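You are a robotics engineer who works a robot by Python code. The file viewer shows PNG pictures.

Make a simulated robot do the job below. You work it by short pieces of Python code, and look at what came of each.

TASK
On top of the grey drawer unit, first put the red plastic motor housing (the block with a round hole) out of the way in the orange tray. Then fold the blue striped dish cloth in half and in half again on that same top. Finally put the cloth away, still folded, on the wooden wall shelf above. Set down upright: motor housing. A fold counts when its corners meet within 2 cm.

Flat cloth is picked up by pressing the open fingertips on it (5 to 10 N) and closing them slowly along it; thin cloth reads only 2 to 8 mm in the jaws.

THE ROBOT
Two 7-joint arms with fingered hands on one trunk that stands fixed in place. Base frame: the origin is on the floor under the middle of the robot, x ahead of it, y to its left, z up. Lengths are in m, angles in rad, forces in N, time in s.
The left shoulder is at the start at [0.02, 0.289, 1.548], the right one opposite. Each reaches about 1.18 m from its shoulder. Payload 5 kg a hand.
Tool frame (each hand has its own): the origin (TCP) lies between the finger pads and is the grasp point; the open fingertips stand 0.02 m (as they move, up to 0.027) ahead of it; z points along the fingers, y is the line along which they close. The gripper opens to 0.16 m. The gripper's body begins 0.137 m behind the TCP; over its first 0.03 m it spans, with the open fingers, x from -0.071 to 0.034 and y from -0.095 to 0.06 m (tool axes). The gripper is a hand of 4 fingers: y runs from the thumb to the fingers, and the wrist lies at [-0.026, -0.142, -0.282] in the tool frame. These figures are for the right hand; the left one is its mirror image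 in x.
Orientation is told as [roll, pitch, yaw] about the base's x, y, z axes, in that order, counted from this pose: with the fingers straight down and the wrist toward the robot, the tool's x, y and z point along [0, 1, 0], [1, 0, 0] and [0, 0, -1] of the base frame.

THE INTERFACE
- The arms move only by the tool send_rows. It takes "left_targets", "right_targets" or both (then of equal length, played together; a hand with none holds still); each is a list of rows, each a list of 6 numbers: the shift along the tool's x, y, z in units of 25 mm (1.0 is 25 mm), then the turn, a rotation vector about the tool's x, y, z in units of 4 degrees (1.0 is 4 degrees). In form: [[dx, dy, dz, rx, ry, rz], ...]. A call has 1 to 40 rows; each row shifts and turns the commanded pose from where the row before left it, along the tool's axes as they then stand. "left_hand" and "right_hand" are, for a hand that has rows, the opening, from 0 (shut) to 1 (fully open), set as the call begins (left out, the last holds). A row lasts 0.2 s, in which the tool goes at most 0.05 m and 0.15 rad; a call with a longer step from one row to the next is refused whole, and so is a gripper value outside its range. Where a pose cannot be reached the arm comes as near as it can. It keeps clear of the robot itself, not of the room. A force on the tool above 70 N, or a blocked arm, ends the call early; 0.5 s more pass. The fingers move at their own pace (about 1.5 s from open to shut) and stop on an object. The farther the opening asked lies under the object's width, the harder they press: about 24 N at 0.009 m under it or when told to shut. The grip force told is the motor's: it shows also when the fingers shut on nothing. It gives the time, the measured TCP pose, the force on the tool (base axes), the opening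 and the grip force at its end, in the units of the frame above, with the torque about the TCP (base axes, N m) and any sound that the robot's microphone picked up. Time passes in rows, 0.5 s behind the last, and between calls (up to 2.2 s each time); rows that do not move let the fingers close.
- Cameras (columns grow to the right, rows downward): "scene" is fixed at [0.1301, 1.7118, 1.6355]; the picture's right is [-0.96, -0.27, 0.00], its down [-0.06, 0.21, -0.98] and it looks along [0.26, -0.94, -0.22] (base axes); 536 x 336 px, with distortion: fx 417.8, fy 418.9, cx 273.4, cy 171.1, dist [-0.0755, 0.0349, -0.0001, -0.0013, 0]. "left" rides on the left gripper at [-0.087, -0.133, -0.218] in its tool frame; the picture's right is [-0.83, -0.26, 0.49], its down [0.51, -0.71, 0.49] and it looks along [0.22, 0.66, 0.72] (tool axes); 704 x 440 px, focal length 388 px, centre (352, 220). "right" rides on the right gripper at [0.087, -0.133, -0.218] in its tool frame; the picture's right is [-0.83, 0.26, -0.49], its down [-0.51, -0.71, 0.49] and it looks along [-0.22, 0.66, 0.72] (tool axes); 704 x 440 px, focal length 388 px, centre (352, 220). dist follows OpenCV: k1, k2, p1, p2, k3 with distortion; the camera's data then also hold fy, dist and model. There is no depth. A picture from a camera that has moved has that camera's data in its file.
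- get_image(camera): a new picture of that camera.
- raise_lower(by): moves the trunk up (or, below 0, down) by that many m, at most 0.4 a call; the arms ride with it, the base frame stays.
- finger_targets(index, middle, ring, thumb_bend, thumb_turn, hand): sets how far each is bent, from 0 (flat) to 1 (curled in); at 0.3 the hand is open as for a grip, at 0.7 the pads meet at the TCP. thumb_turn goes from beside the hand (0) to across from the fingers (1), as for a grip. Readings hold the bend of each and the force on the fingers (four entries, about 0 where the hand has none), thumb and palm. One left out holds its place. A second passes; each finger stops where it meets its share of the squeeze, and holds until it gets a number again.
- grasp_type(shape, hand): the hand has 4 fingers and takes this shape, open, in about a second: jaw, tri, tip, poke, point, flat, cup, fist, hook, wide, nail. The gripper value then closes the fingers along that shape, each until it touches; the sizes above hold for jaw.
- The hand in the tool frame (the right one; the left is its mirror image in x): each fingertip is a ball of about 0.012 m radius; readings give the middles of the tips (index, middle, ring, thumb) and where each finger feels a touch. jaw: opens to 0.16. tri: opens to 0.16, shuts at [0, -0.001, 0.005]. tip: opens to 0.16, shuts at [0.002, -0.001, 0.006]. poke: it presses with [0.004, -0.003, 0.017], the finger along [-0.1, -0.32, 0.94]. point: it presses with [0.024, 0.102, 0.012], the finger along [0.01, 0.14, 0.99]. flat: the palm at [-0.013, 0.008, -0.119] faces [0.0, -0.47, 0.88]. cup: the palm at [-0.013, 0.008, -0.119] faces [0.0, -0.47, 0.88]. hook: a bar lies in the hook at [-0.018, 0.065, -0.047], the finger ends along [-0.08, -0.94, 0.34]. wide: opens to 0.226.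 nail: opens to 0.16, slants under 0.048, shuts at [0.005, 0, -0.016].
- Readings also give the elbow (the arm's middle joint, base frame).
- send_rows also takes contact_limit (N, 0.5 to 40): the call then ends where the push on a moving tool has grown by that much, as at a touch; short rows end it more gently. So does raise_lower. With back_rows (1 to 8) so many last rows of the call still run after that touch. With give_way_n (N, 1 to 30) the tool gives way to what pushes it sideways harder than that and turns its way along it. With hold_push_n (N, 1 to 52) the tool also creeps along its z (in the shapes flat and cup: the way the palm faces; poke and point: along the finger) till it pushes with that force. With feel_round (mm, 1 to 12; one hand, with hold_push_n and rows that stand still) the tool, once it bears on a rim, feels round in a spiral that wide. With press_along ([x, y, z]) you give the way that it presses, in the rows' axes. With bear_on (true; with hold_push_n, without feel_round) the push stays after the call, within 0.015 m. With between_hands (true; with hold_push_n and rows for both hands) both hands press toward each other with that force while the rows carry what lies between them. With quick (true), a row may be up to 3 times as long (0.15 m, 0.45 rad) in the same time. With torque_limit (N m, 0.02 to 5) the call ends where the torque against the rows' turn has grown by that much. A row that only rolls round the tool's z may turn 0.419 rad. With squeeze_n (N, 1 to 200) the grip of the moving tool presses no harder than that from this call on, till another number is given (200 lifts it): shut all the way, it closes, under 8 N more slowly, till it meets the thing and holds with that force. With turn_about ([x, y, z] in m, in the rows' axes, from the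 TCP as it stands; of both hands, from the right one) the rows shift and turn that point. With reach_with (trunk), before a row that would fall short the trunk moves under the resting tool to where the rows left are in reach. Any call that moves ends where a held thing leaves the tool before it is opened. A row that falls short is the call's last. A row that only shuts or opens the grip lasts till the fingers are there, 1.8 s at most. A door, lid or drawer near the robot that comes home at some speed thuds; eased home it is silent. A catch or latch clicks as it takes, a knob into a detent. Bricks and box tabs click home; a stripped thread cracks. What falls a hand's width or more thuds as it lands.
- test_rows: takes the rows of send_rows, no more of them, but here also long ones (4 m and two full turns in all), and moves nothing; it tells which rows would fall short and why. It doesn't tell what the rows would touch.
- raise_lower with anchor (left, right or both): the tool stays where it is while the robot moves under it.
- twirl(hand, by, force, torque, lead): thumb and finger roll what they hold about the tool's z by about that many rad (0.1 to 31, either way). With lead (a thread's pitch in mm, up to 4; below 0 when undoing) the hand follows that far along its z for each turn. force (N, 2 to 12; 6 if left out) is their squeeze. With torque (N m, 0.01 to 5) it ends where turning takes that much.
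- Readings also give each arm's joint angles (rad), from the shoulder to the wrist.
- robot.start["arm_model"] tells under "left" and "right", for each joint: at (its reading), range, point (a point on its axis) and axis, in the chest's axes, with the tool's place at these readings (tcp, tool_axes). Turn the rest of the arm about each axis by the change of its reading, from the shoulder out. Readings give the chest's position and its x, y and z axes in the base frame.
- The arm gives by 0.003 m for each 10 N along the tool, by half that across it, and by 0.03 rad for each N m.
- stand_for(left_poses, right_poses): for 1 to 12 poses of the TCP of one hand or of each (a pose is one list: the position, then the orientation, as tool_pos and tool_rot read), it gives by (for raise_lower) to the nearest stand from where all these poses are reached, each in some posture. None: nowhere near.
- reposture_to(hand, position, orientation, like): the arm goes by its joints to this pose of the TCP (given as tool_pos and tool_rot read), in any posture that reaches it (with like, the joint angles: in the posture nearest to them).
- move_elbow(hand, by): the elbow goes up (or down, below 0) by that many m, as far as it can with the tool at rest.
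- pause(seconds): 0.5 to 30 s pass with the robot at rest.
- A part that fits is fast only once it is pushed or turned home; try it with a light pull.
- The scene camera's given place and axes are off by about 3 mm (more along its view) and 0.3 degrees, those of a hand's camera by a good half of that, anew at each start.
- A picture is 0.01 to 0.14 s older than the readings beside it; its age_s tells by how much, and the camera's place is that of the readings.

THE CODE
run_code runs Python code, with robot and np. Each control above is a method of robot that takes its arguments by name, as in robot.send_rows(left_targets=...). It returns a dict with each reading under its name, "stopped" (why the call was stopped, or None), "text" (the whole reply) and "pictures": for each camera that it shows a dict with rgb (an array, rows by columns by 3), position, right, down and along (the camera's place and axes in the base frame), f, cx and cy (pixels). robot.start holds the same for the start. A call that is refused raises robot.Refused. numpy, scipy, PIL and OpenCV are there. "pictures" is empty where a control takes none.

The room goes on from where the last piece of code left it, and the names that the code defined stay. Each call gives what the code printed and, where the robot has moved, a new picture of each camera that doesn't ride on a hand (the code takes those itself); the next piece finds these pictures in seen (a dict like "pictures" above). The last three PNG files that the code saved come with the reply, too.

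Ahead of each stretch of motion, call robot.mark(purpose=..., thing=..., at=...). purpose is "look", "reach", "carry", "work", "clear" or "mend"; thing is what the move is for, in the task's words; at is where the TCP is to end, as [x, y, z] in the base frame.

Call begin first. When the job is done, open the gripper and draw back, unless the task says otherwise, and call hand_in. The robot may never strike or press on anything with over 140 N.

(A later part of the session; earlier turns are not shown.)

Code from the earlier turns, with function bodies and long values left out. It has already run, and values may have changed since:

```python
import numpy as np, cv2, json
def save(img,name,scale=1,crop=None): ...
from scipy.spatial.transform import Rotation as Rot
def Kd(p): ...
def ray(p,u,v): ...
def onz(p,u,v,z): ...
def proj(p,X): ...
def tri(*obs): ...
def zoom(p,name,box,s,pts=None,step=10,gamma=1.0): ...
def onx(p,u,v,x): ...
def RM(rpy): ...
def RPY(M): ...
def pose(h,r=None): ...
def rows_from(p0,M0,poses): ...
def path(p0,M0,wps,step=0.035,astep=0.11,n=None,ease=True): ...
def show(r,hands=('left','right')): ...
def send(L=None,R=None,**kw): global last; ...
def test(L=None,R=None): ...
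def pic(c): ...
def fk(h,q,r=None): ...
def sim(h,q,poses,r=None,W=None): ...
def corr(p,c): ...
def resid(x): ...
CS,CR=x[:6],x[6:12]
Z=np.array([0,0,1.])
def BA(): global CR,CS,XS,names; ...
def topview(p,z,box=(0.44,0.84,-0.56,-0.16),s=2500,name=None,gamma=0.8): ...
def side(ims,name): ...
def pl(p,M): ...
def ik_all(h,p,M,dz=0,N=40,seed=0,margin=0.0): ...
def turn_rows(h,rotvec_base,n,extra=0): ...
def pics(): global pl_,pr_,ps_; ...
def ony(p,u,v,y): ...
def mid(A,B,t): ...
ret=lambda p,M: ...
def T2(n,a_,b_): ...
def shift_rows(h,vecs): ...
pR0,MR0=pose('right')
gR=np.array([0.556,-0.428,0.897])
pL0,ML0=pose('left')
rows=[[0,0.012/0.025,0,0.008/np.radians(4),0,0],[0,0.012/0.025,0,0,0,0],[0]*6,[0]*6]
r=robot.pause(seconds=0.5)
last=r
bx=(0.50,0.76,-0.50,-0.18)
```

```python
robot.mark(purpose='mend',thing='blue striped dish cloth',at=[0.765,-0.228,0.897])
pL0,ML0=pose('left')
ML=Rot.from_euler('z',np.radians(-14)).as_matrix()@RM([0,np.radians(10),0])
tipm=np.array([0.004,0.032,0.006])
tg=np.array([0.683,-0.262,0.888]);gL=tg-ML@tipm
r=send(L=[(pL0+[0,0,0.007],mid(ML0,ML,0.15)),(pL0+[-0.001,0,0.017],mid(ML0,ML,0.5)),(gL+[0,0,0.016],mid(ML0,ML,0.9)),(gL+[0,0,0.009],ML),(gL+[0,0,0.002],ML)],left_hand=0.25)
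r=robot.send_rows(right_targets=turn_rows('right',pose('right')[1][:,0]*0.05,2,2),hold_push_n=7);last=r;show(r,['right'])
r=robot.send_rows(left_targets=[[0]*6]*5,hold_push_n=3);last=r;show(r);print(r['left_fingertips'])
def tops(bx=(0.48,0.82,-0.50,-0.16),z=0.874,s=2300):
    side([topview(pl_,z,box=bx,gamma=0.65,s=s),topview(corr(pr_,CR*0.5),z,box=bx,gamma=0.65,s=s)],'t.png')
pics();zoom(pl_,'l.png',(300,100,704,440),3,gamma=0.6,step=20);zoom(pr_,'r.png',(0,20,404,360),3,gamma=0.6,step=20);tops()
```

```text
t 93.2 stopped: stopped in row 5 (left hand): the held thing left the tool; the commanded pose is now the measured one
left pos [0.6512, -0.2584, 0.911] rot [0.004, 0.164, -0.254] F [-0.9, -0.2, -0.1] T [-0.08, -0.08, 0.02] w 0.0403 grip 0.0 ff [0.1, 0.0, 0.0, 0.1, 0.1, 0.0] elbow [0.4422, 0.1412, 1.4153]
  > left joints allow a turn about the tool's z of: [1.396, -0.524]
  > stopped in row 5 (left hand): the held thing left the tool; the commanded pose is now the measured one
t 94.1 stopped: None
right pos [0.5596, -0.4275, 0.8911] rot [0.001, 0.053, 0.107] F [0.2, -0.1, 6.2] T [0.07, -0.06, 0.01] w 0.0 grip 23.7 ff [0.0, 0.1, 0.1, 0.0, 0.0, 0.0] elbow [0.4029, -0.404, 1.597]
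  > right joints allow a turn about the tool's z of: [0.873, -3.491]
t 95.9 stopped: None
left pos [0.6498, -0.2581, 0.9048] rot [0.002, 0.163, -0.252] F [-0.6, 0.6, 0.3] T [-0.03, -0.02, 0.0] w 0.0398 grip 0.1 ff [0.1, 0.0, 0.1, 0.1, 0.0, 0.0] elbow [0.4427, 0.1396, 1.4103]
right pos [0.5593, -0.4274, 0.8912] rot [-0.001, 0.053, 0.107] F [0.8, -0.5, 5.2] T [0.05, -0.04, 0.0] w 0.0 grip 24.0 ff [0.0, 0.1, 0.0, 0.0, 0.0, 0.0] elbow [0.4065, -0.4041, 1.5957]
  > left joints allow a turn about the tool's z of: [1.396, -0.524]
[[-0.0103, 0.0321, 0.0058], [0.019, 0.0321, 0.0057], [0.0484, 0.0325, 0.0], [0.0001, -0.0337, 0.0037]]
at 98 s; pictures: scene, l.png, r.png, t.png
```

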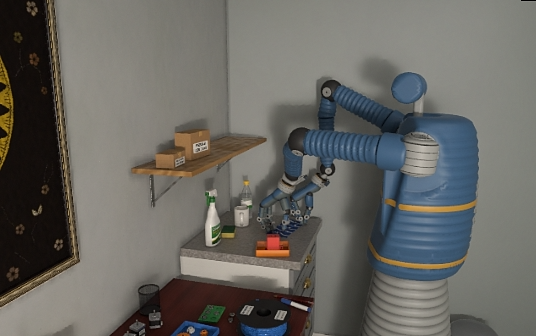

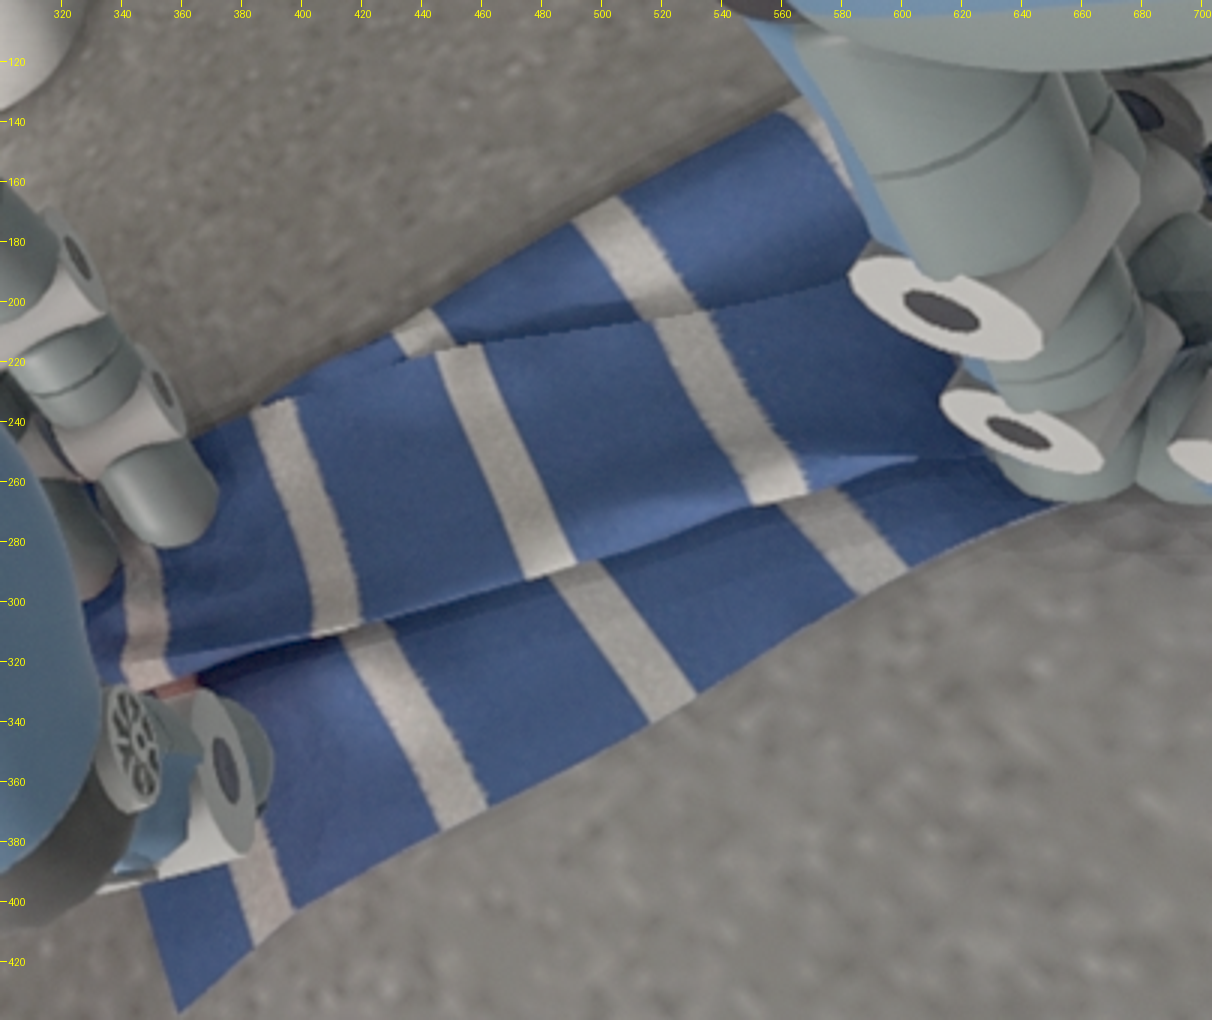

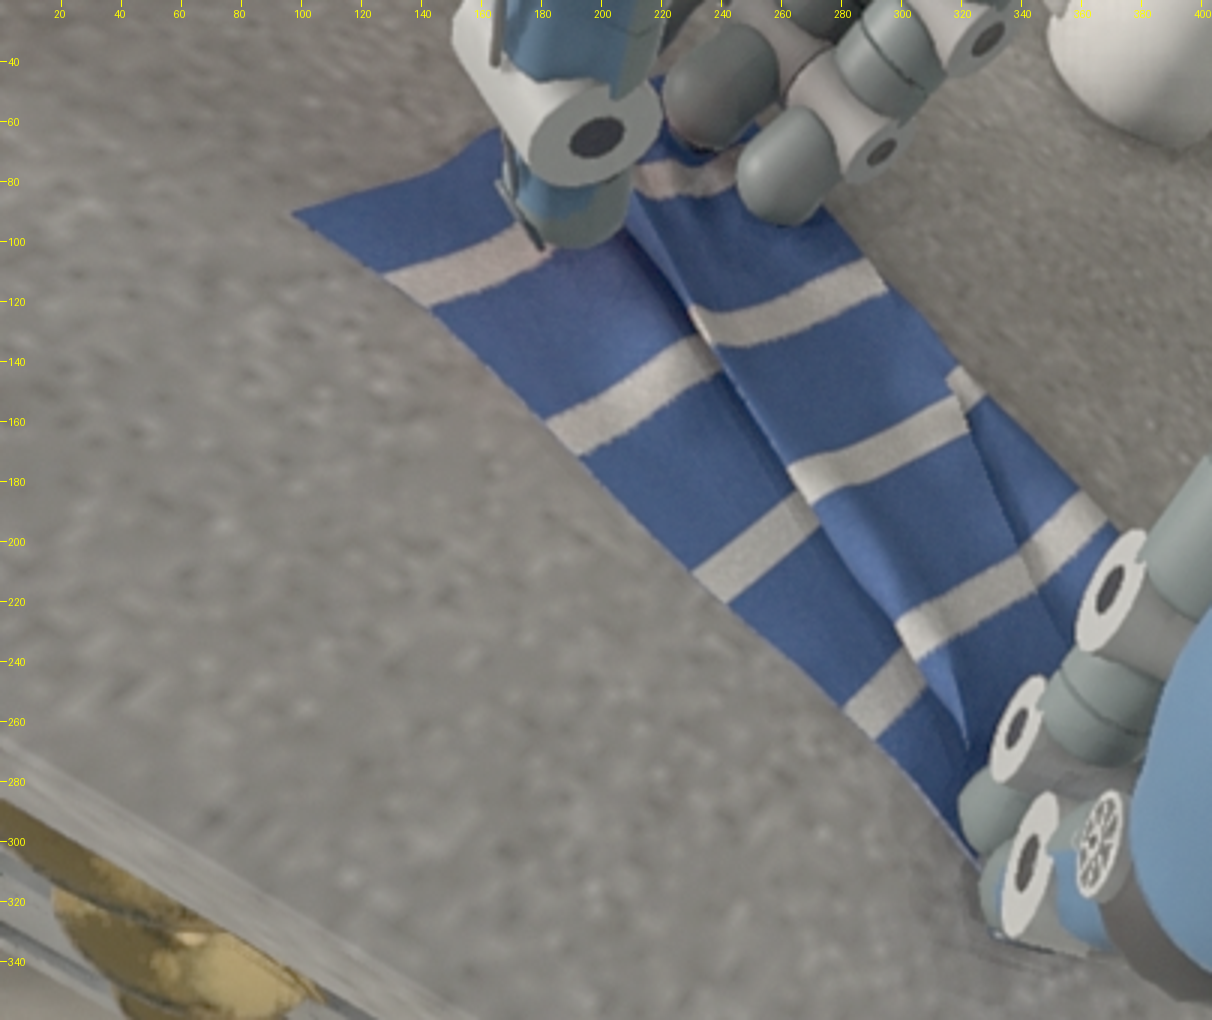

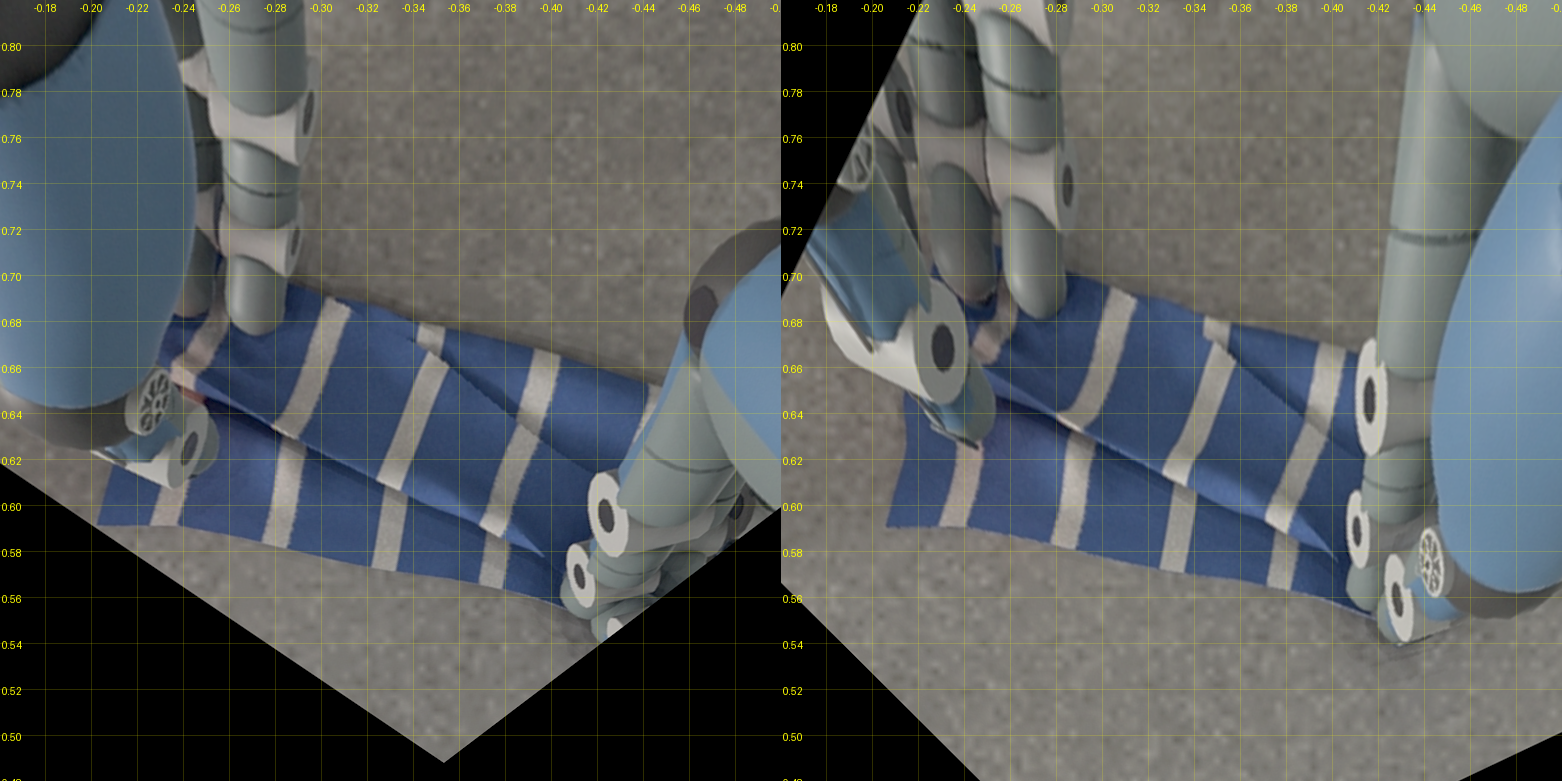

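```python
pL0,ML0=pose('left')
ML=Rot.from_euler('z',np.radians(-14)).as_matrix()@RM([0,-0.012,0])
tg=np.array([0.680,-0.259,0.888]);gL=tg-ML@tipm
robot.mark(purpose='mend',thing='blue striped dish cloth',at=list(gL))
r=send(L=path(pL0,ML0,[(gL+Z*0.001,ML)],n=4))
r=robot.send_rows(left_targets=[[0]*6]*6,hold_push_n=5);last=r;show(r);print(r['left_fingertips'],r['left_bend'])
```

```text
t 99.3 stopped: None
left pos [0.6489, -0.2541, 0.8949] rot [-0.002, -0.014, -0.244] F [0.1, 0.4, 1.9] T [-0.04, -0.04, 0.02] w 0.0402 grip 0.1 ff [0.1, 0.0, 0.0, 0.1, 0.0, 0.1] elbow [0.4457, 0.1494, 1.4082]
  > left joints allow a turn about the tool's z of: [0.698, -0.698]
t 100.9 stopped: None
left pos [0.6491, -0.2555, 0.8925] rot [0.0, -0.013, -0.244] F [-0.4, 0.3, 7.1] T [0.03, 0.24, 0.02] w 0.0387 grip 0.0 ff [0.0, 0.0, 0.1, 0.0, 1.1, 0.0] elbow [0.4471, 0.1474, 1.4058]
right pos [0.5576, -0.4257, 0.8904] rot [0.002, 0.053, 0.106] F [-0.5, -0.3, 5.5] T [0.06, 0.01, -0.01] w 0.0 grip 23.7 ff [0.0, 0.0, 0.0, 0.0, 0.0, 0.0] elbow [0.4044, -0.4046, 1.5932]
  > left joints allow a turn about the tool's z of: [0.698, -0.698]
[[-0.0105, 0.0316, 0.0054], [0.0199, 0.0337, 0.0066], [0.0484, 0.0325, 0.0], [0.0001, -0.0331, 0.0057]] [0.6, 0.6, 0.6, 0.61, 1.0]
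at 101 s; pictures: scene
```

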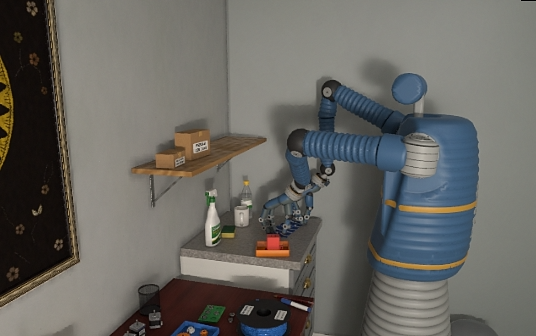

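```python
r=robot.send_rows(left_targets=turn_rows('left',pose('left')[1][:,0]*0.012,1,3),hold_push_n=5);last=r;show(r,['left']);print(r['left_fingertips'])
Ty=(pose('left')[1][:,0]@np.array(r['left_wrist_torque']));print('lever',Ty/r['left_force'][2])
if Ty<0.12:
    r=robot.finger_targets(index=0.46,middle=0.46,ring=0.46,hand='left');last=r;show(r,['left']);print(r['left_fingertips'],r['left_bend'])
pics();zoom(pl_,'l.png',(300,100,704,440),3,gamma=0.6,step=20);zoom(pr_,'r.png',(60,10,404,300),4,gamma=0.6,step=20);tops()
```

```text
t 101.8 stopped: None
left pos [0.6507, -0.2559, 0.893] rot [0.006, -0.001, -0.248] F [-1.0, 0.2, 4.1] T [0.06, -0.13, 0.02] w 0.0386 grip 0.0 ff [0.0, 0.0, 0.1, 0.0, 0.0, 0.1] elbow [0.4442, 0.1458, 1.4065]
  > left joints allow a turn about the tool's z of: [0.698, -0.698]
[[-0.009, 0.0321, 0.0062], [0.0196, 0.0315, 0.0059], [0.0484, 0.0325, 0.0], [-0.0008, -0.0341, 0.0048]]
lever -0.027115435942521356
t 103.2 stopped: None
left pos [0.6492, -0.2571, 0.8926] rot [0.002, -0.003, -0.249] F [-1.8, -1.2, 4.4] T [-0.06, -0.15, -0.12] w 0.0746 grip 0.1 ff [0.1, 0.0, 0.0, 0.0, 0.1, 0.0] elbow [0.4442, 0.1458, 1.4065]
[[-0.0112, 0.0557, 0.0069], [0.0187, 0.0577, 0.0058], [0.0493, 0.0603, 0.001], [-0.0008, -0.0329, 0.0047]] [0.48, 0.47, 0.46, 0.61, 1.0]
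at 103 s; pictures: scene, l.png, r.png, t.png
```

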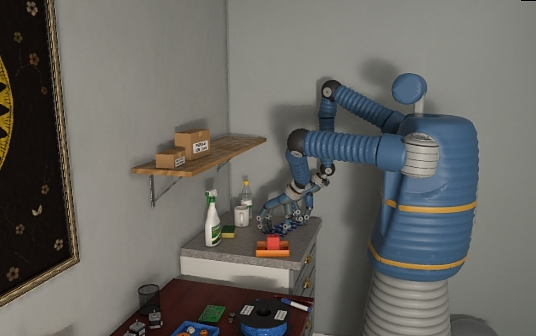

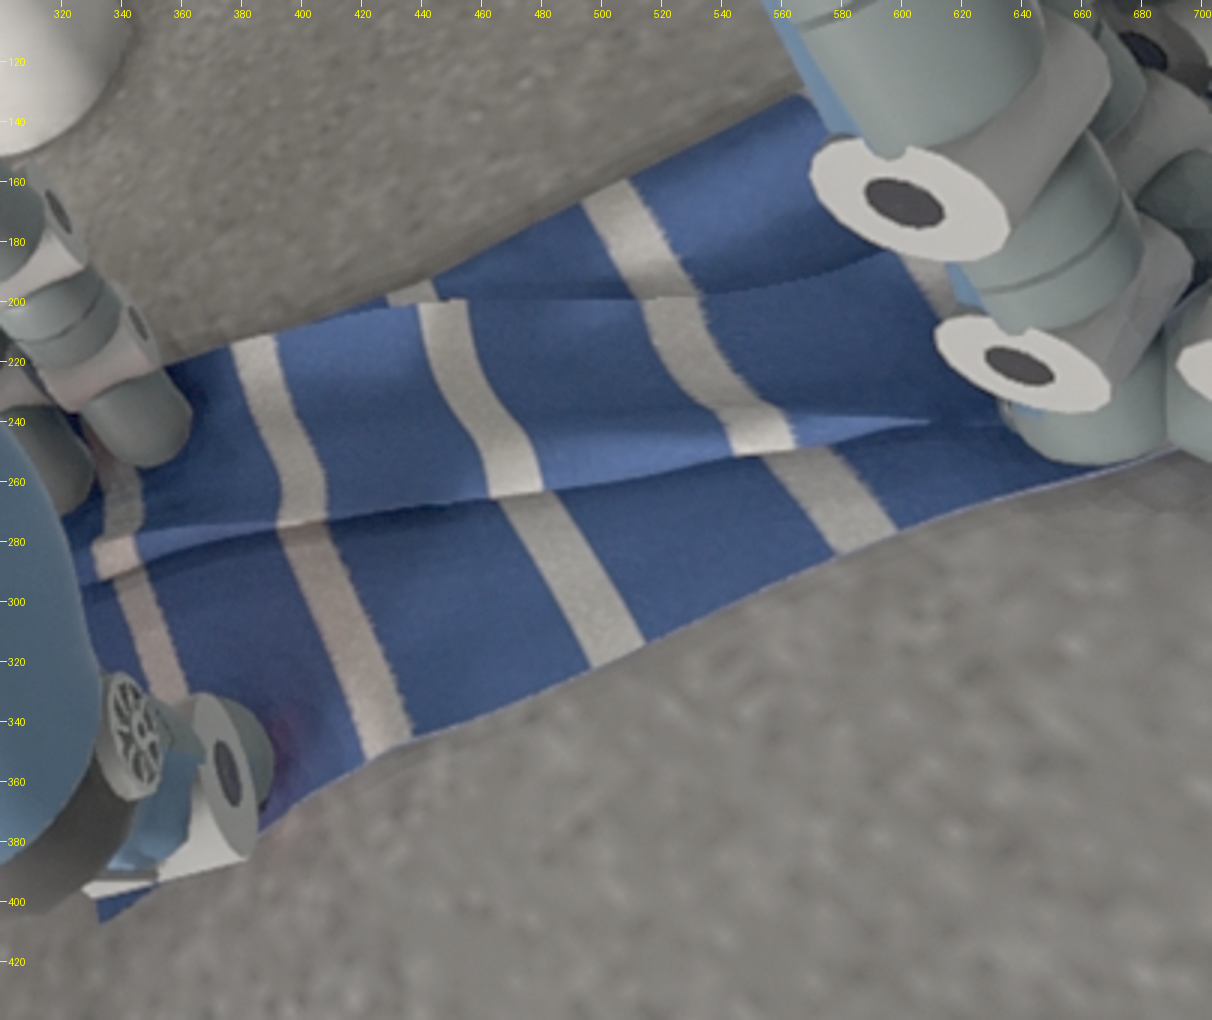

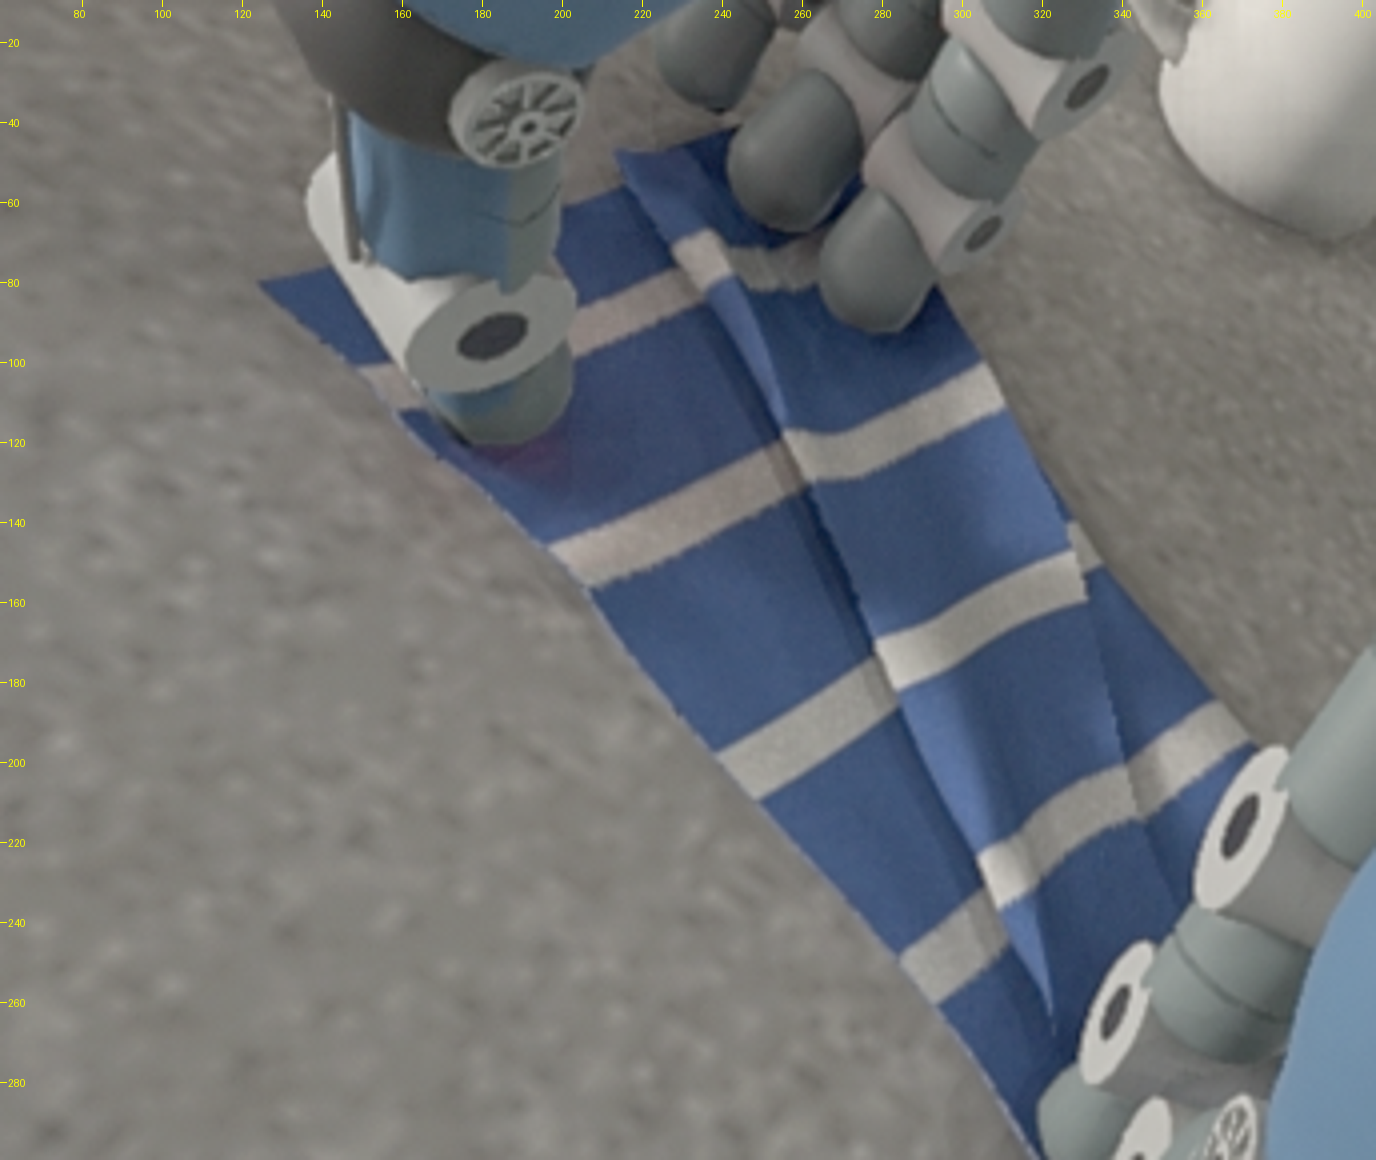

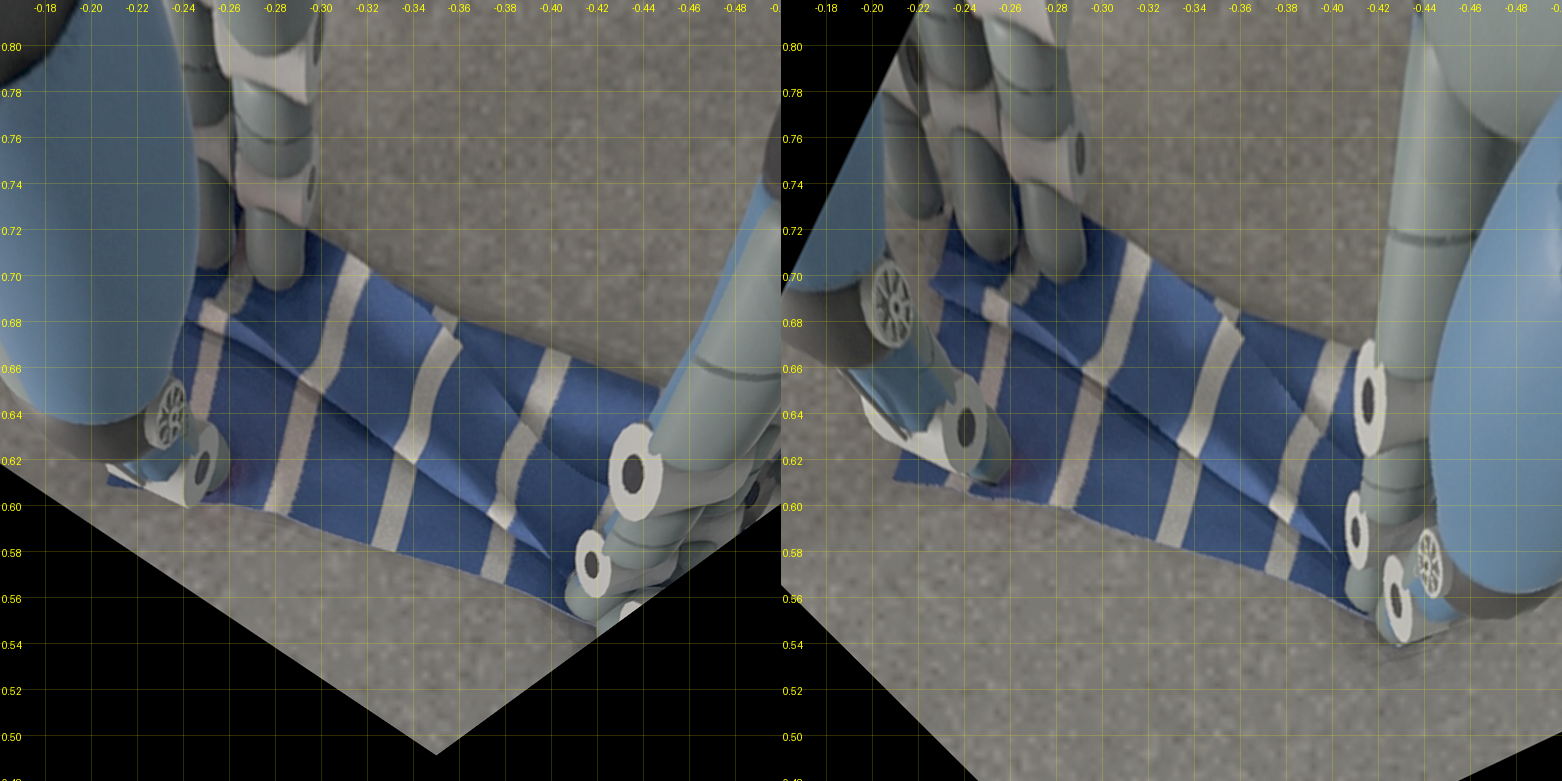

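```python
def bal(h):
    M=pose(h)[1];F=np.array(last[h+'_force']);T=np.array(last[h+'_wrist_torque']);Tx=M[:,0]@T;Fy=M[:,1]@F
    tips=np.array(last[h+'_fingertips']);yf=tips[:2,1].mean();yt=tips[3,1]
    # torque about tool x: +Nt*|yt| - Nf*yf - Fy*0.018
    Nt=(Tx+Fy*0.018+F[2]*yf)/(yf-yt);return round(float(Nt),1),round(float(F[2]-Nt),1)
r=robot.send_rows(left_targets=turn_rows('left',pose('left')[1][:,0]*-0.012,1,4),hold_push_n=7);last=r;show(r,['left']);print(r['left_fingertips'],bal('left'))
```

```text
t 104.6 stopped: None
left pos [0.6496, -0.2571, 0.8927] rot [-0.002, -0.011, -0.246] F [-1.3, 0.5, 5.9] T [0.01, 0.1, -0.07] w 0.0788 grip 0.1 ff [0.1, 0.1, 0.0, 0.0, 0.0, 0.1] elbow [0.4451, 0.1493, 1.4058]
  > left joints allow a turn about the tool's z of: [0.698, -0.698]
[[-0.0108, 0.0594, 0.0072], [0.0191, 0.0598, 0.0057], [0.0493, 0.0603, 0.001], [0.0005, -0.0341, 0.0053]] (4.6, 1.3)
at 105 s; pictures: scene
```

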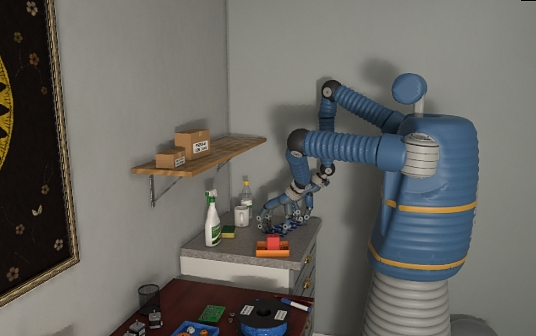

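```python
r=robot.finger_targets(index=0.31,middle=0.31,ring=0.31,hand='left');last=r;show(r,['left']);print(r['left_fingertips'],r['left_bend'],bal('left'))
pics();zoom(pl_,'l.png',(300,100,704,440),3,gamma=0.6,step=20);zoom(pr_,'r.png',(60,10,404,300),4,gamma=0.6,step=20);tops()
```

```text
t 106.0 stopped: None
left pos [0.6483, -0.2562, 0.8925] rot [-0.002, -0.007, -0.247] F [0.2, 0.5, 5.0] T [0.01, 0.21, 0.03] w 0.0936 grip 0.1 ff [0.0, 0.1, 0.1, 0.1, 0.1, 0.0] elbow [0.447, 0.1499, 1.4071]
[[-0.0095, 0.0739, 0.0088], [0.0198, 0.0901, 0.0057], [0.0472, 0.0871, 0.0002], [0.0005, -0.0341, 0.0053]] [0.38, 0.31, 0.33, 0.48, 1.0] (5.3, -0.3)
at 106 s; pictures: scene, l.png, r.png, t.png
```

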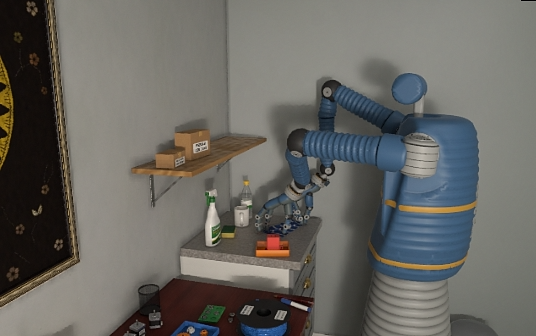

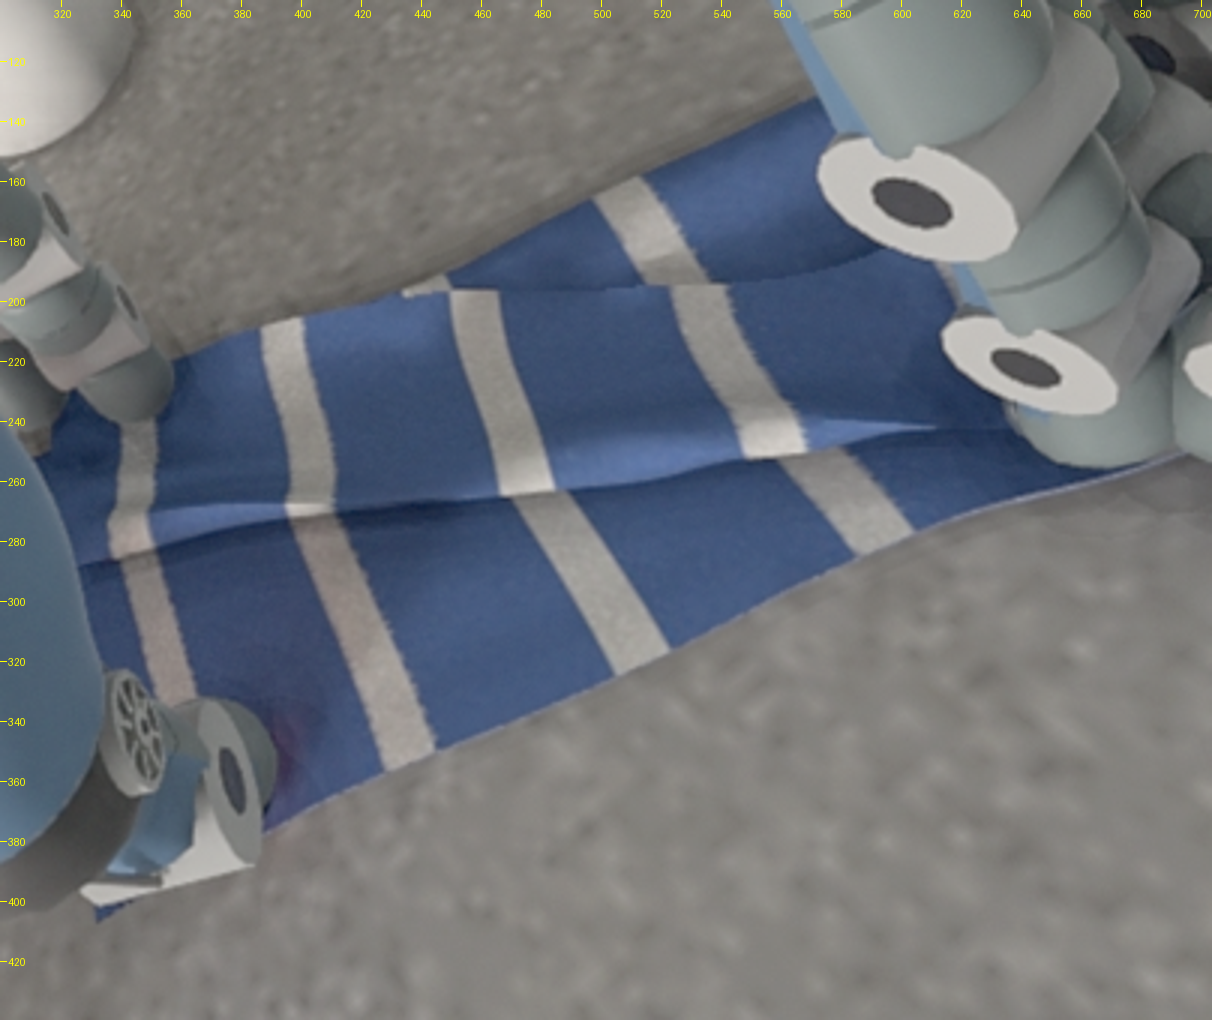

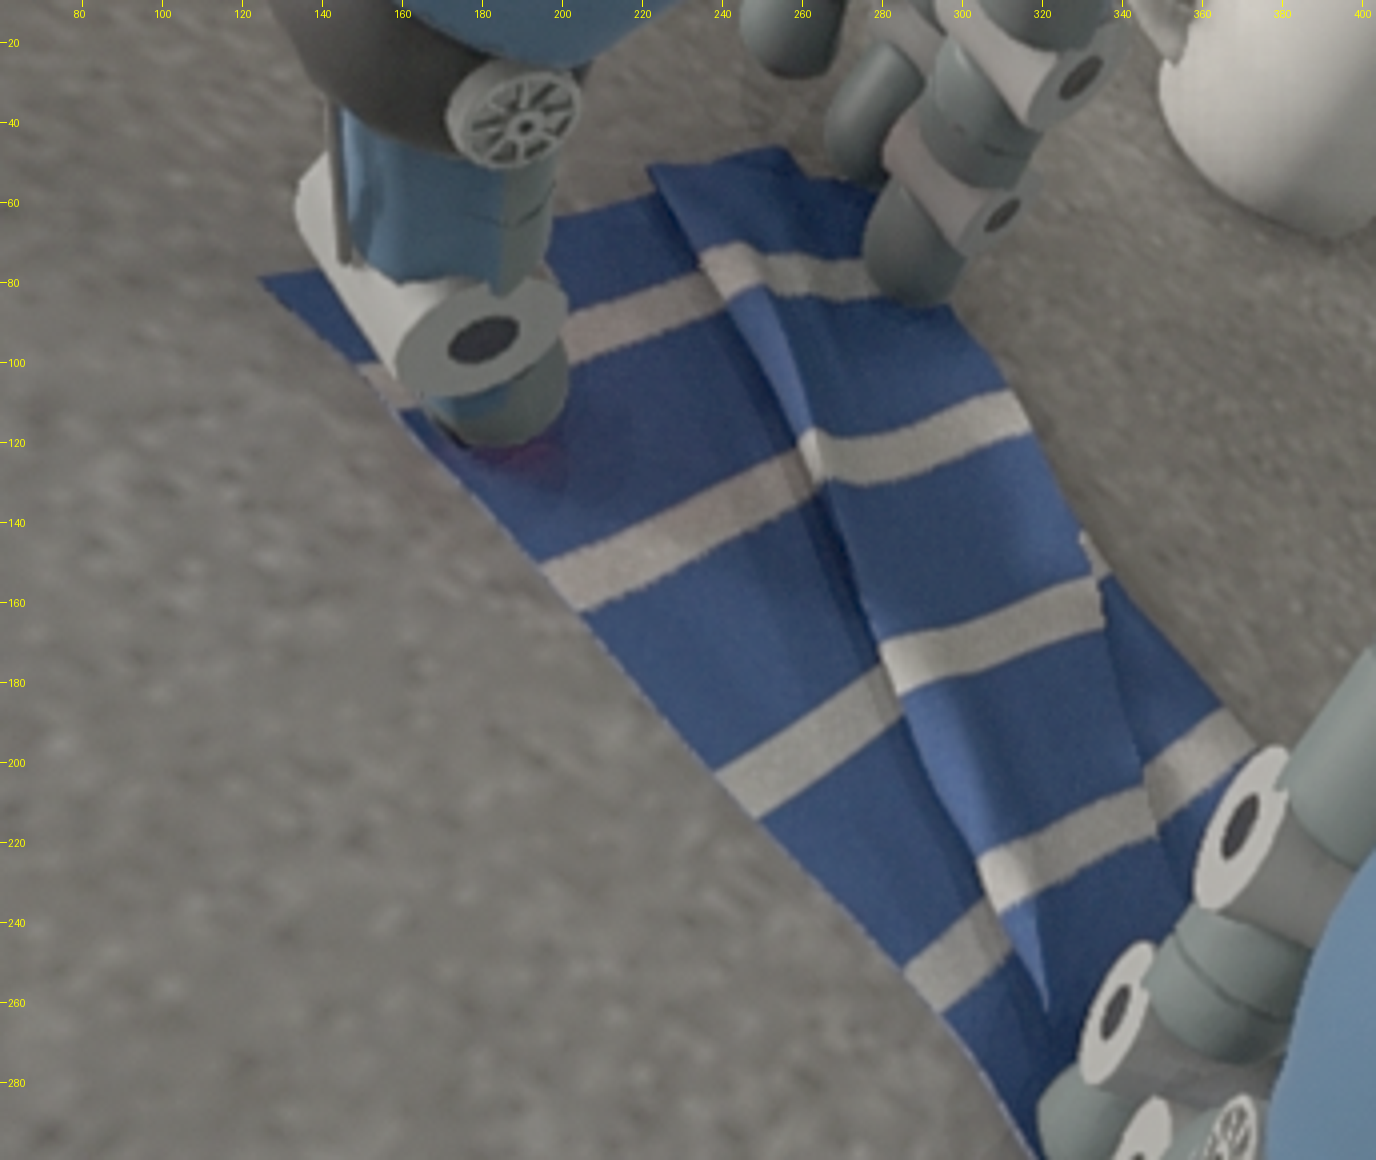

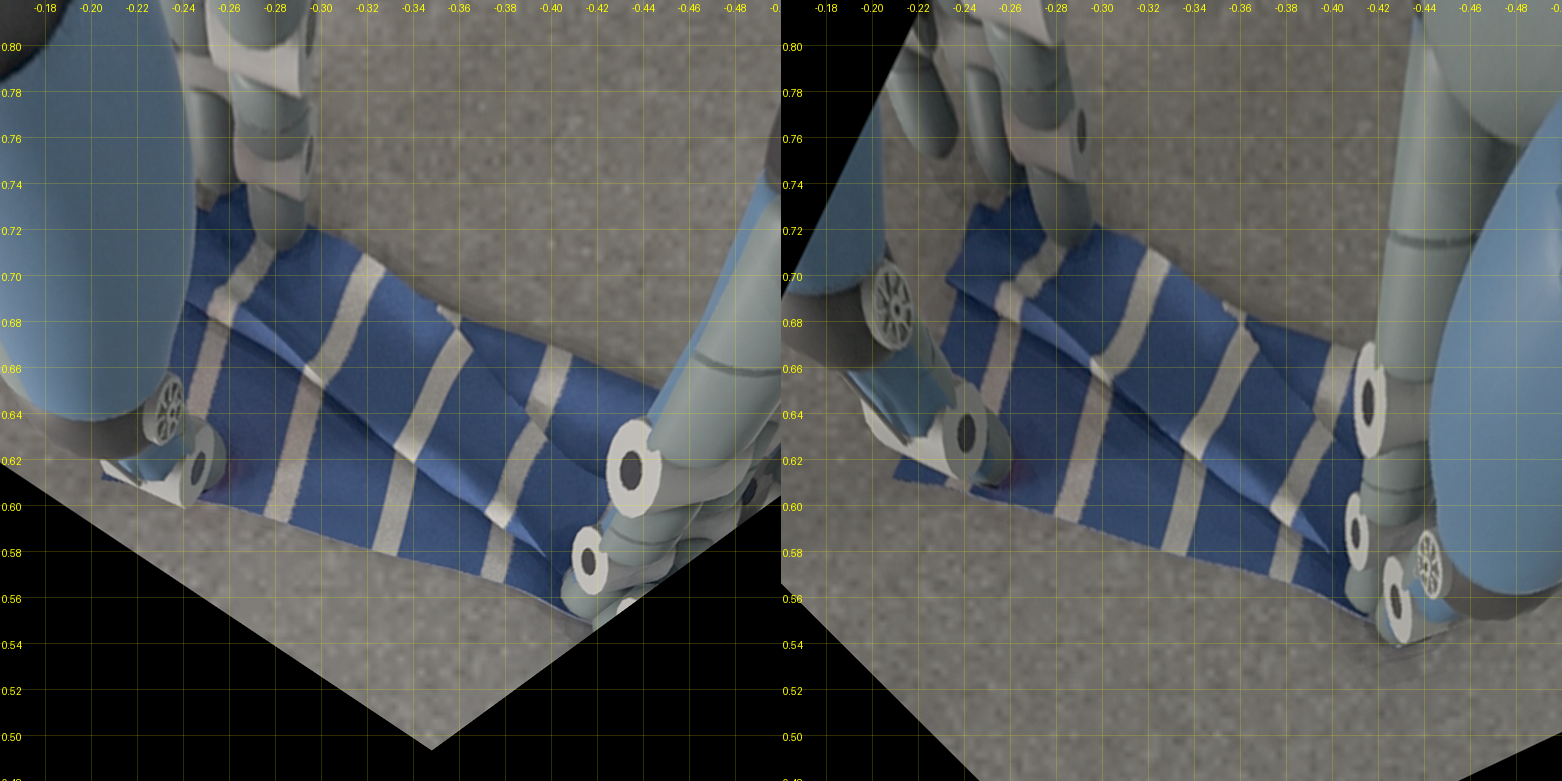

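```python
def enh(p,name,box,s,lo=15,hi=150):
    q=dict(p);im=p['rgb'].astype(float)
    q['rgb']=np.clip((im-lo)/(hi-lo),0,1).__pow__(0.75).__mul__(255).astype(np.uint8);zoom(q,name,box,s,step=20)
enh(pr_,'r.png',(190,25,370,185),8,hi=120);enh(pl_,'l.png',(300,170,500,320),7,hi=120);zoom(ps_,'s.png',(255,200,315,245),18,gamma=0.6)
cr=corr(pr_,CR*0.5)
T2('near s2',(199,156),(435,354));T2('near s3',(243,208),(513,320));T2('near s4',(290,256),(594,280))
T2('apex s1',(238,78),(343,284));T2('apex s2',(261,124),(403,271));T2('apex s3',(282,176),(475,263));T2('apex s4',(308,230),(558,250))
T2('Tedge s2',(315,111),(394,206));T2('Tedge s3',(335,159),(458,196));T2('Tedge s4',(347,211),(533,194))
T2('fold s3',(334,148),(442,193));T2('fold s4',(370,191),(505,162))
```

```text
near s2 [ 0.5984 -0.2795  0.867 ] [0.002, 0.002]
near s3 [ 0.5833 -0.3284  0.8671] [0.0012, 0.0012]
near s4 [ 0.5705 -0.3759  0.8703] [0.0011, 0.0011]
apex s1 [ 0.6843 -0.2555  0.872 ] [0.0021, 0.0021]
apex s2 [ 0.656  -0.2971  0.8732] [0.0013, 0.0013]
apex s3 [ 0.6239 -0.3366  0.8735] [0.0012, 0.0012]
apex s4 [ 0.5948 -0.3763  0.8747] [0.0014, 0.0014]
Tedge s2 [ 0.703  -0.3244  0.8791] [0.0009, 0.0009]
Tedge s3 [ 0.6719 -0.3632  0.876 ] [0.0011, 0.0011]
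Tedge s4 [ 0.6335 -0.3957  0.8744] [0.0006, 0.0006]
fold s3 [ 0.685  -0.3575  0.8739] [0.0006, 0.0006]
fold s4 [ 0.6694 -0.405   0.8727] [0.0009, 0.0009]
at 106 s; pictures: r.png, l.png, s.png
```

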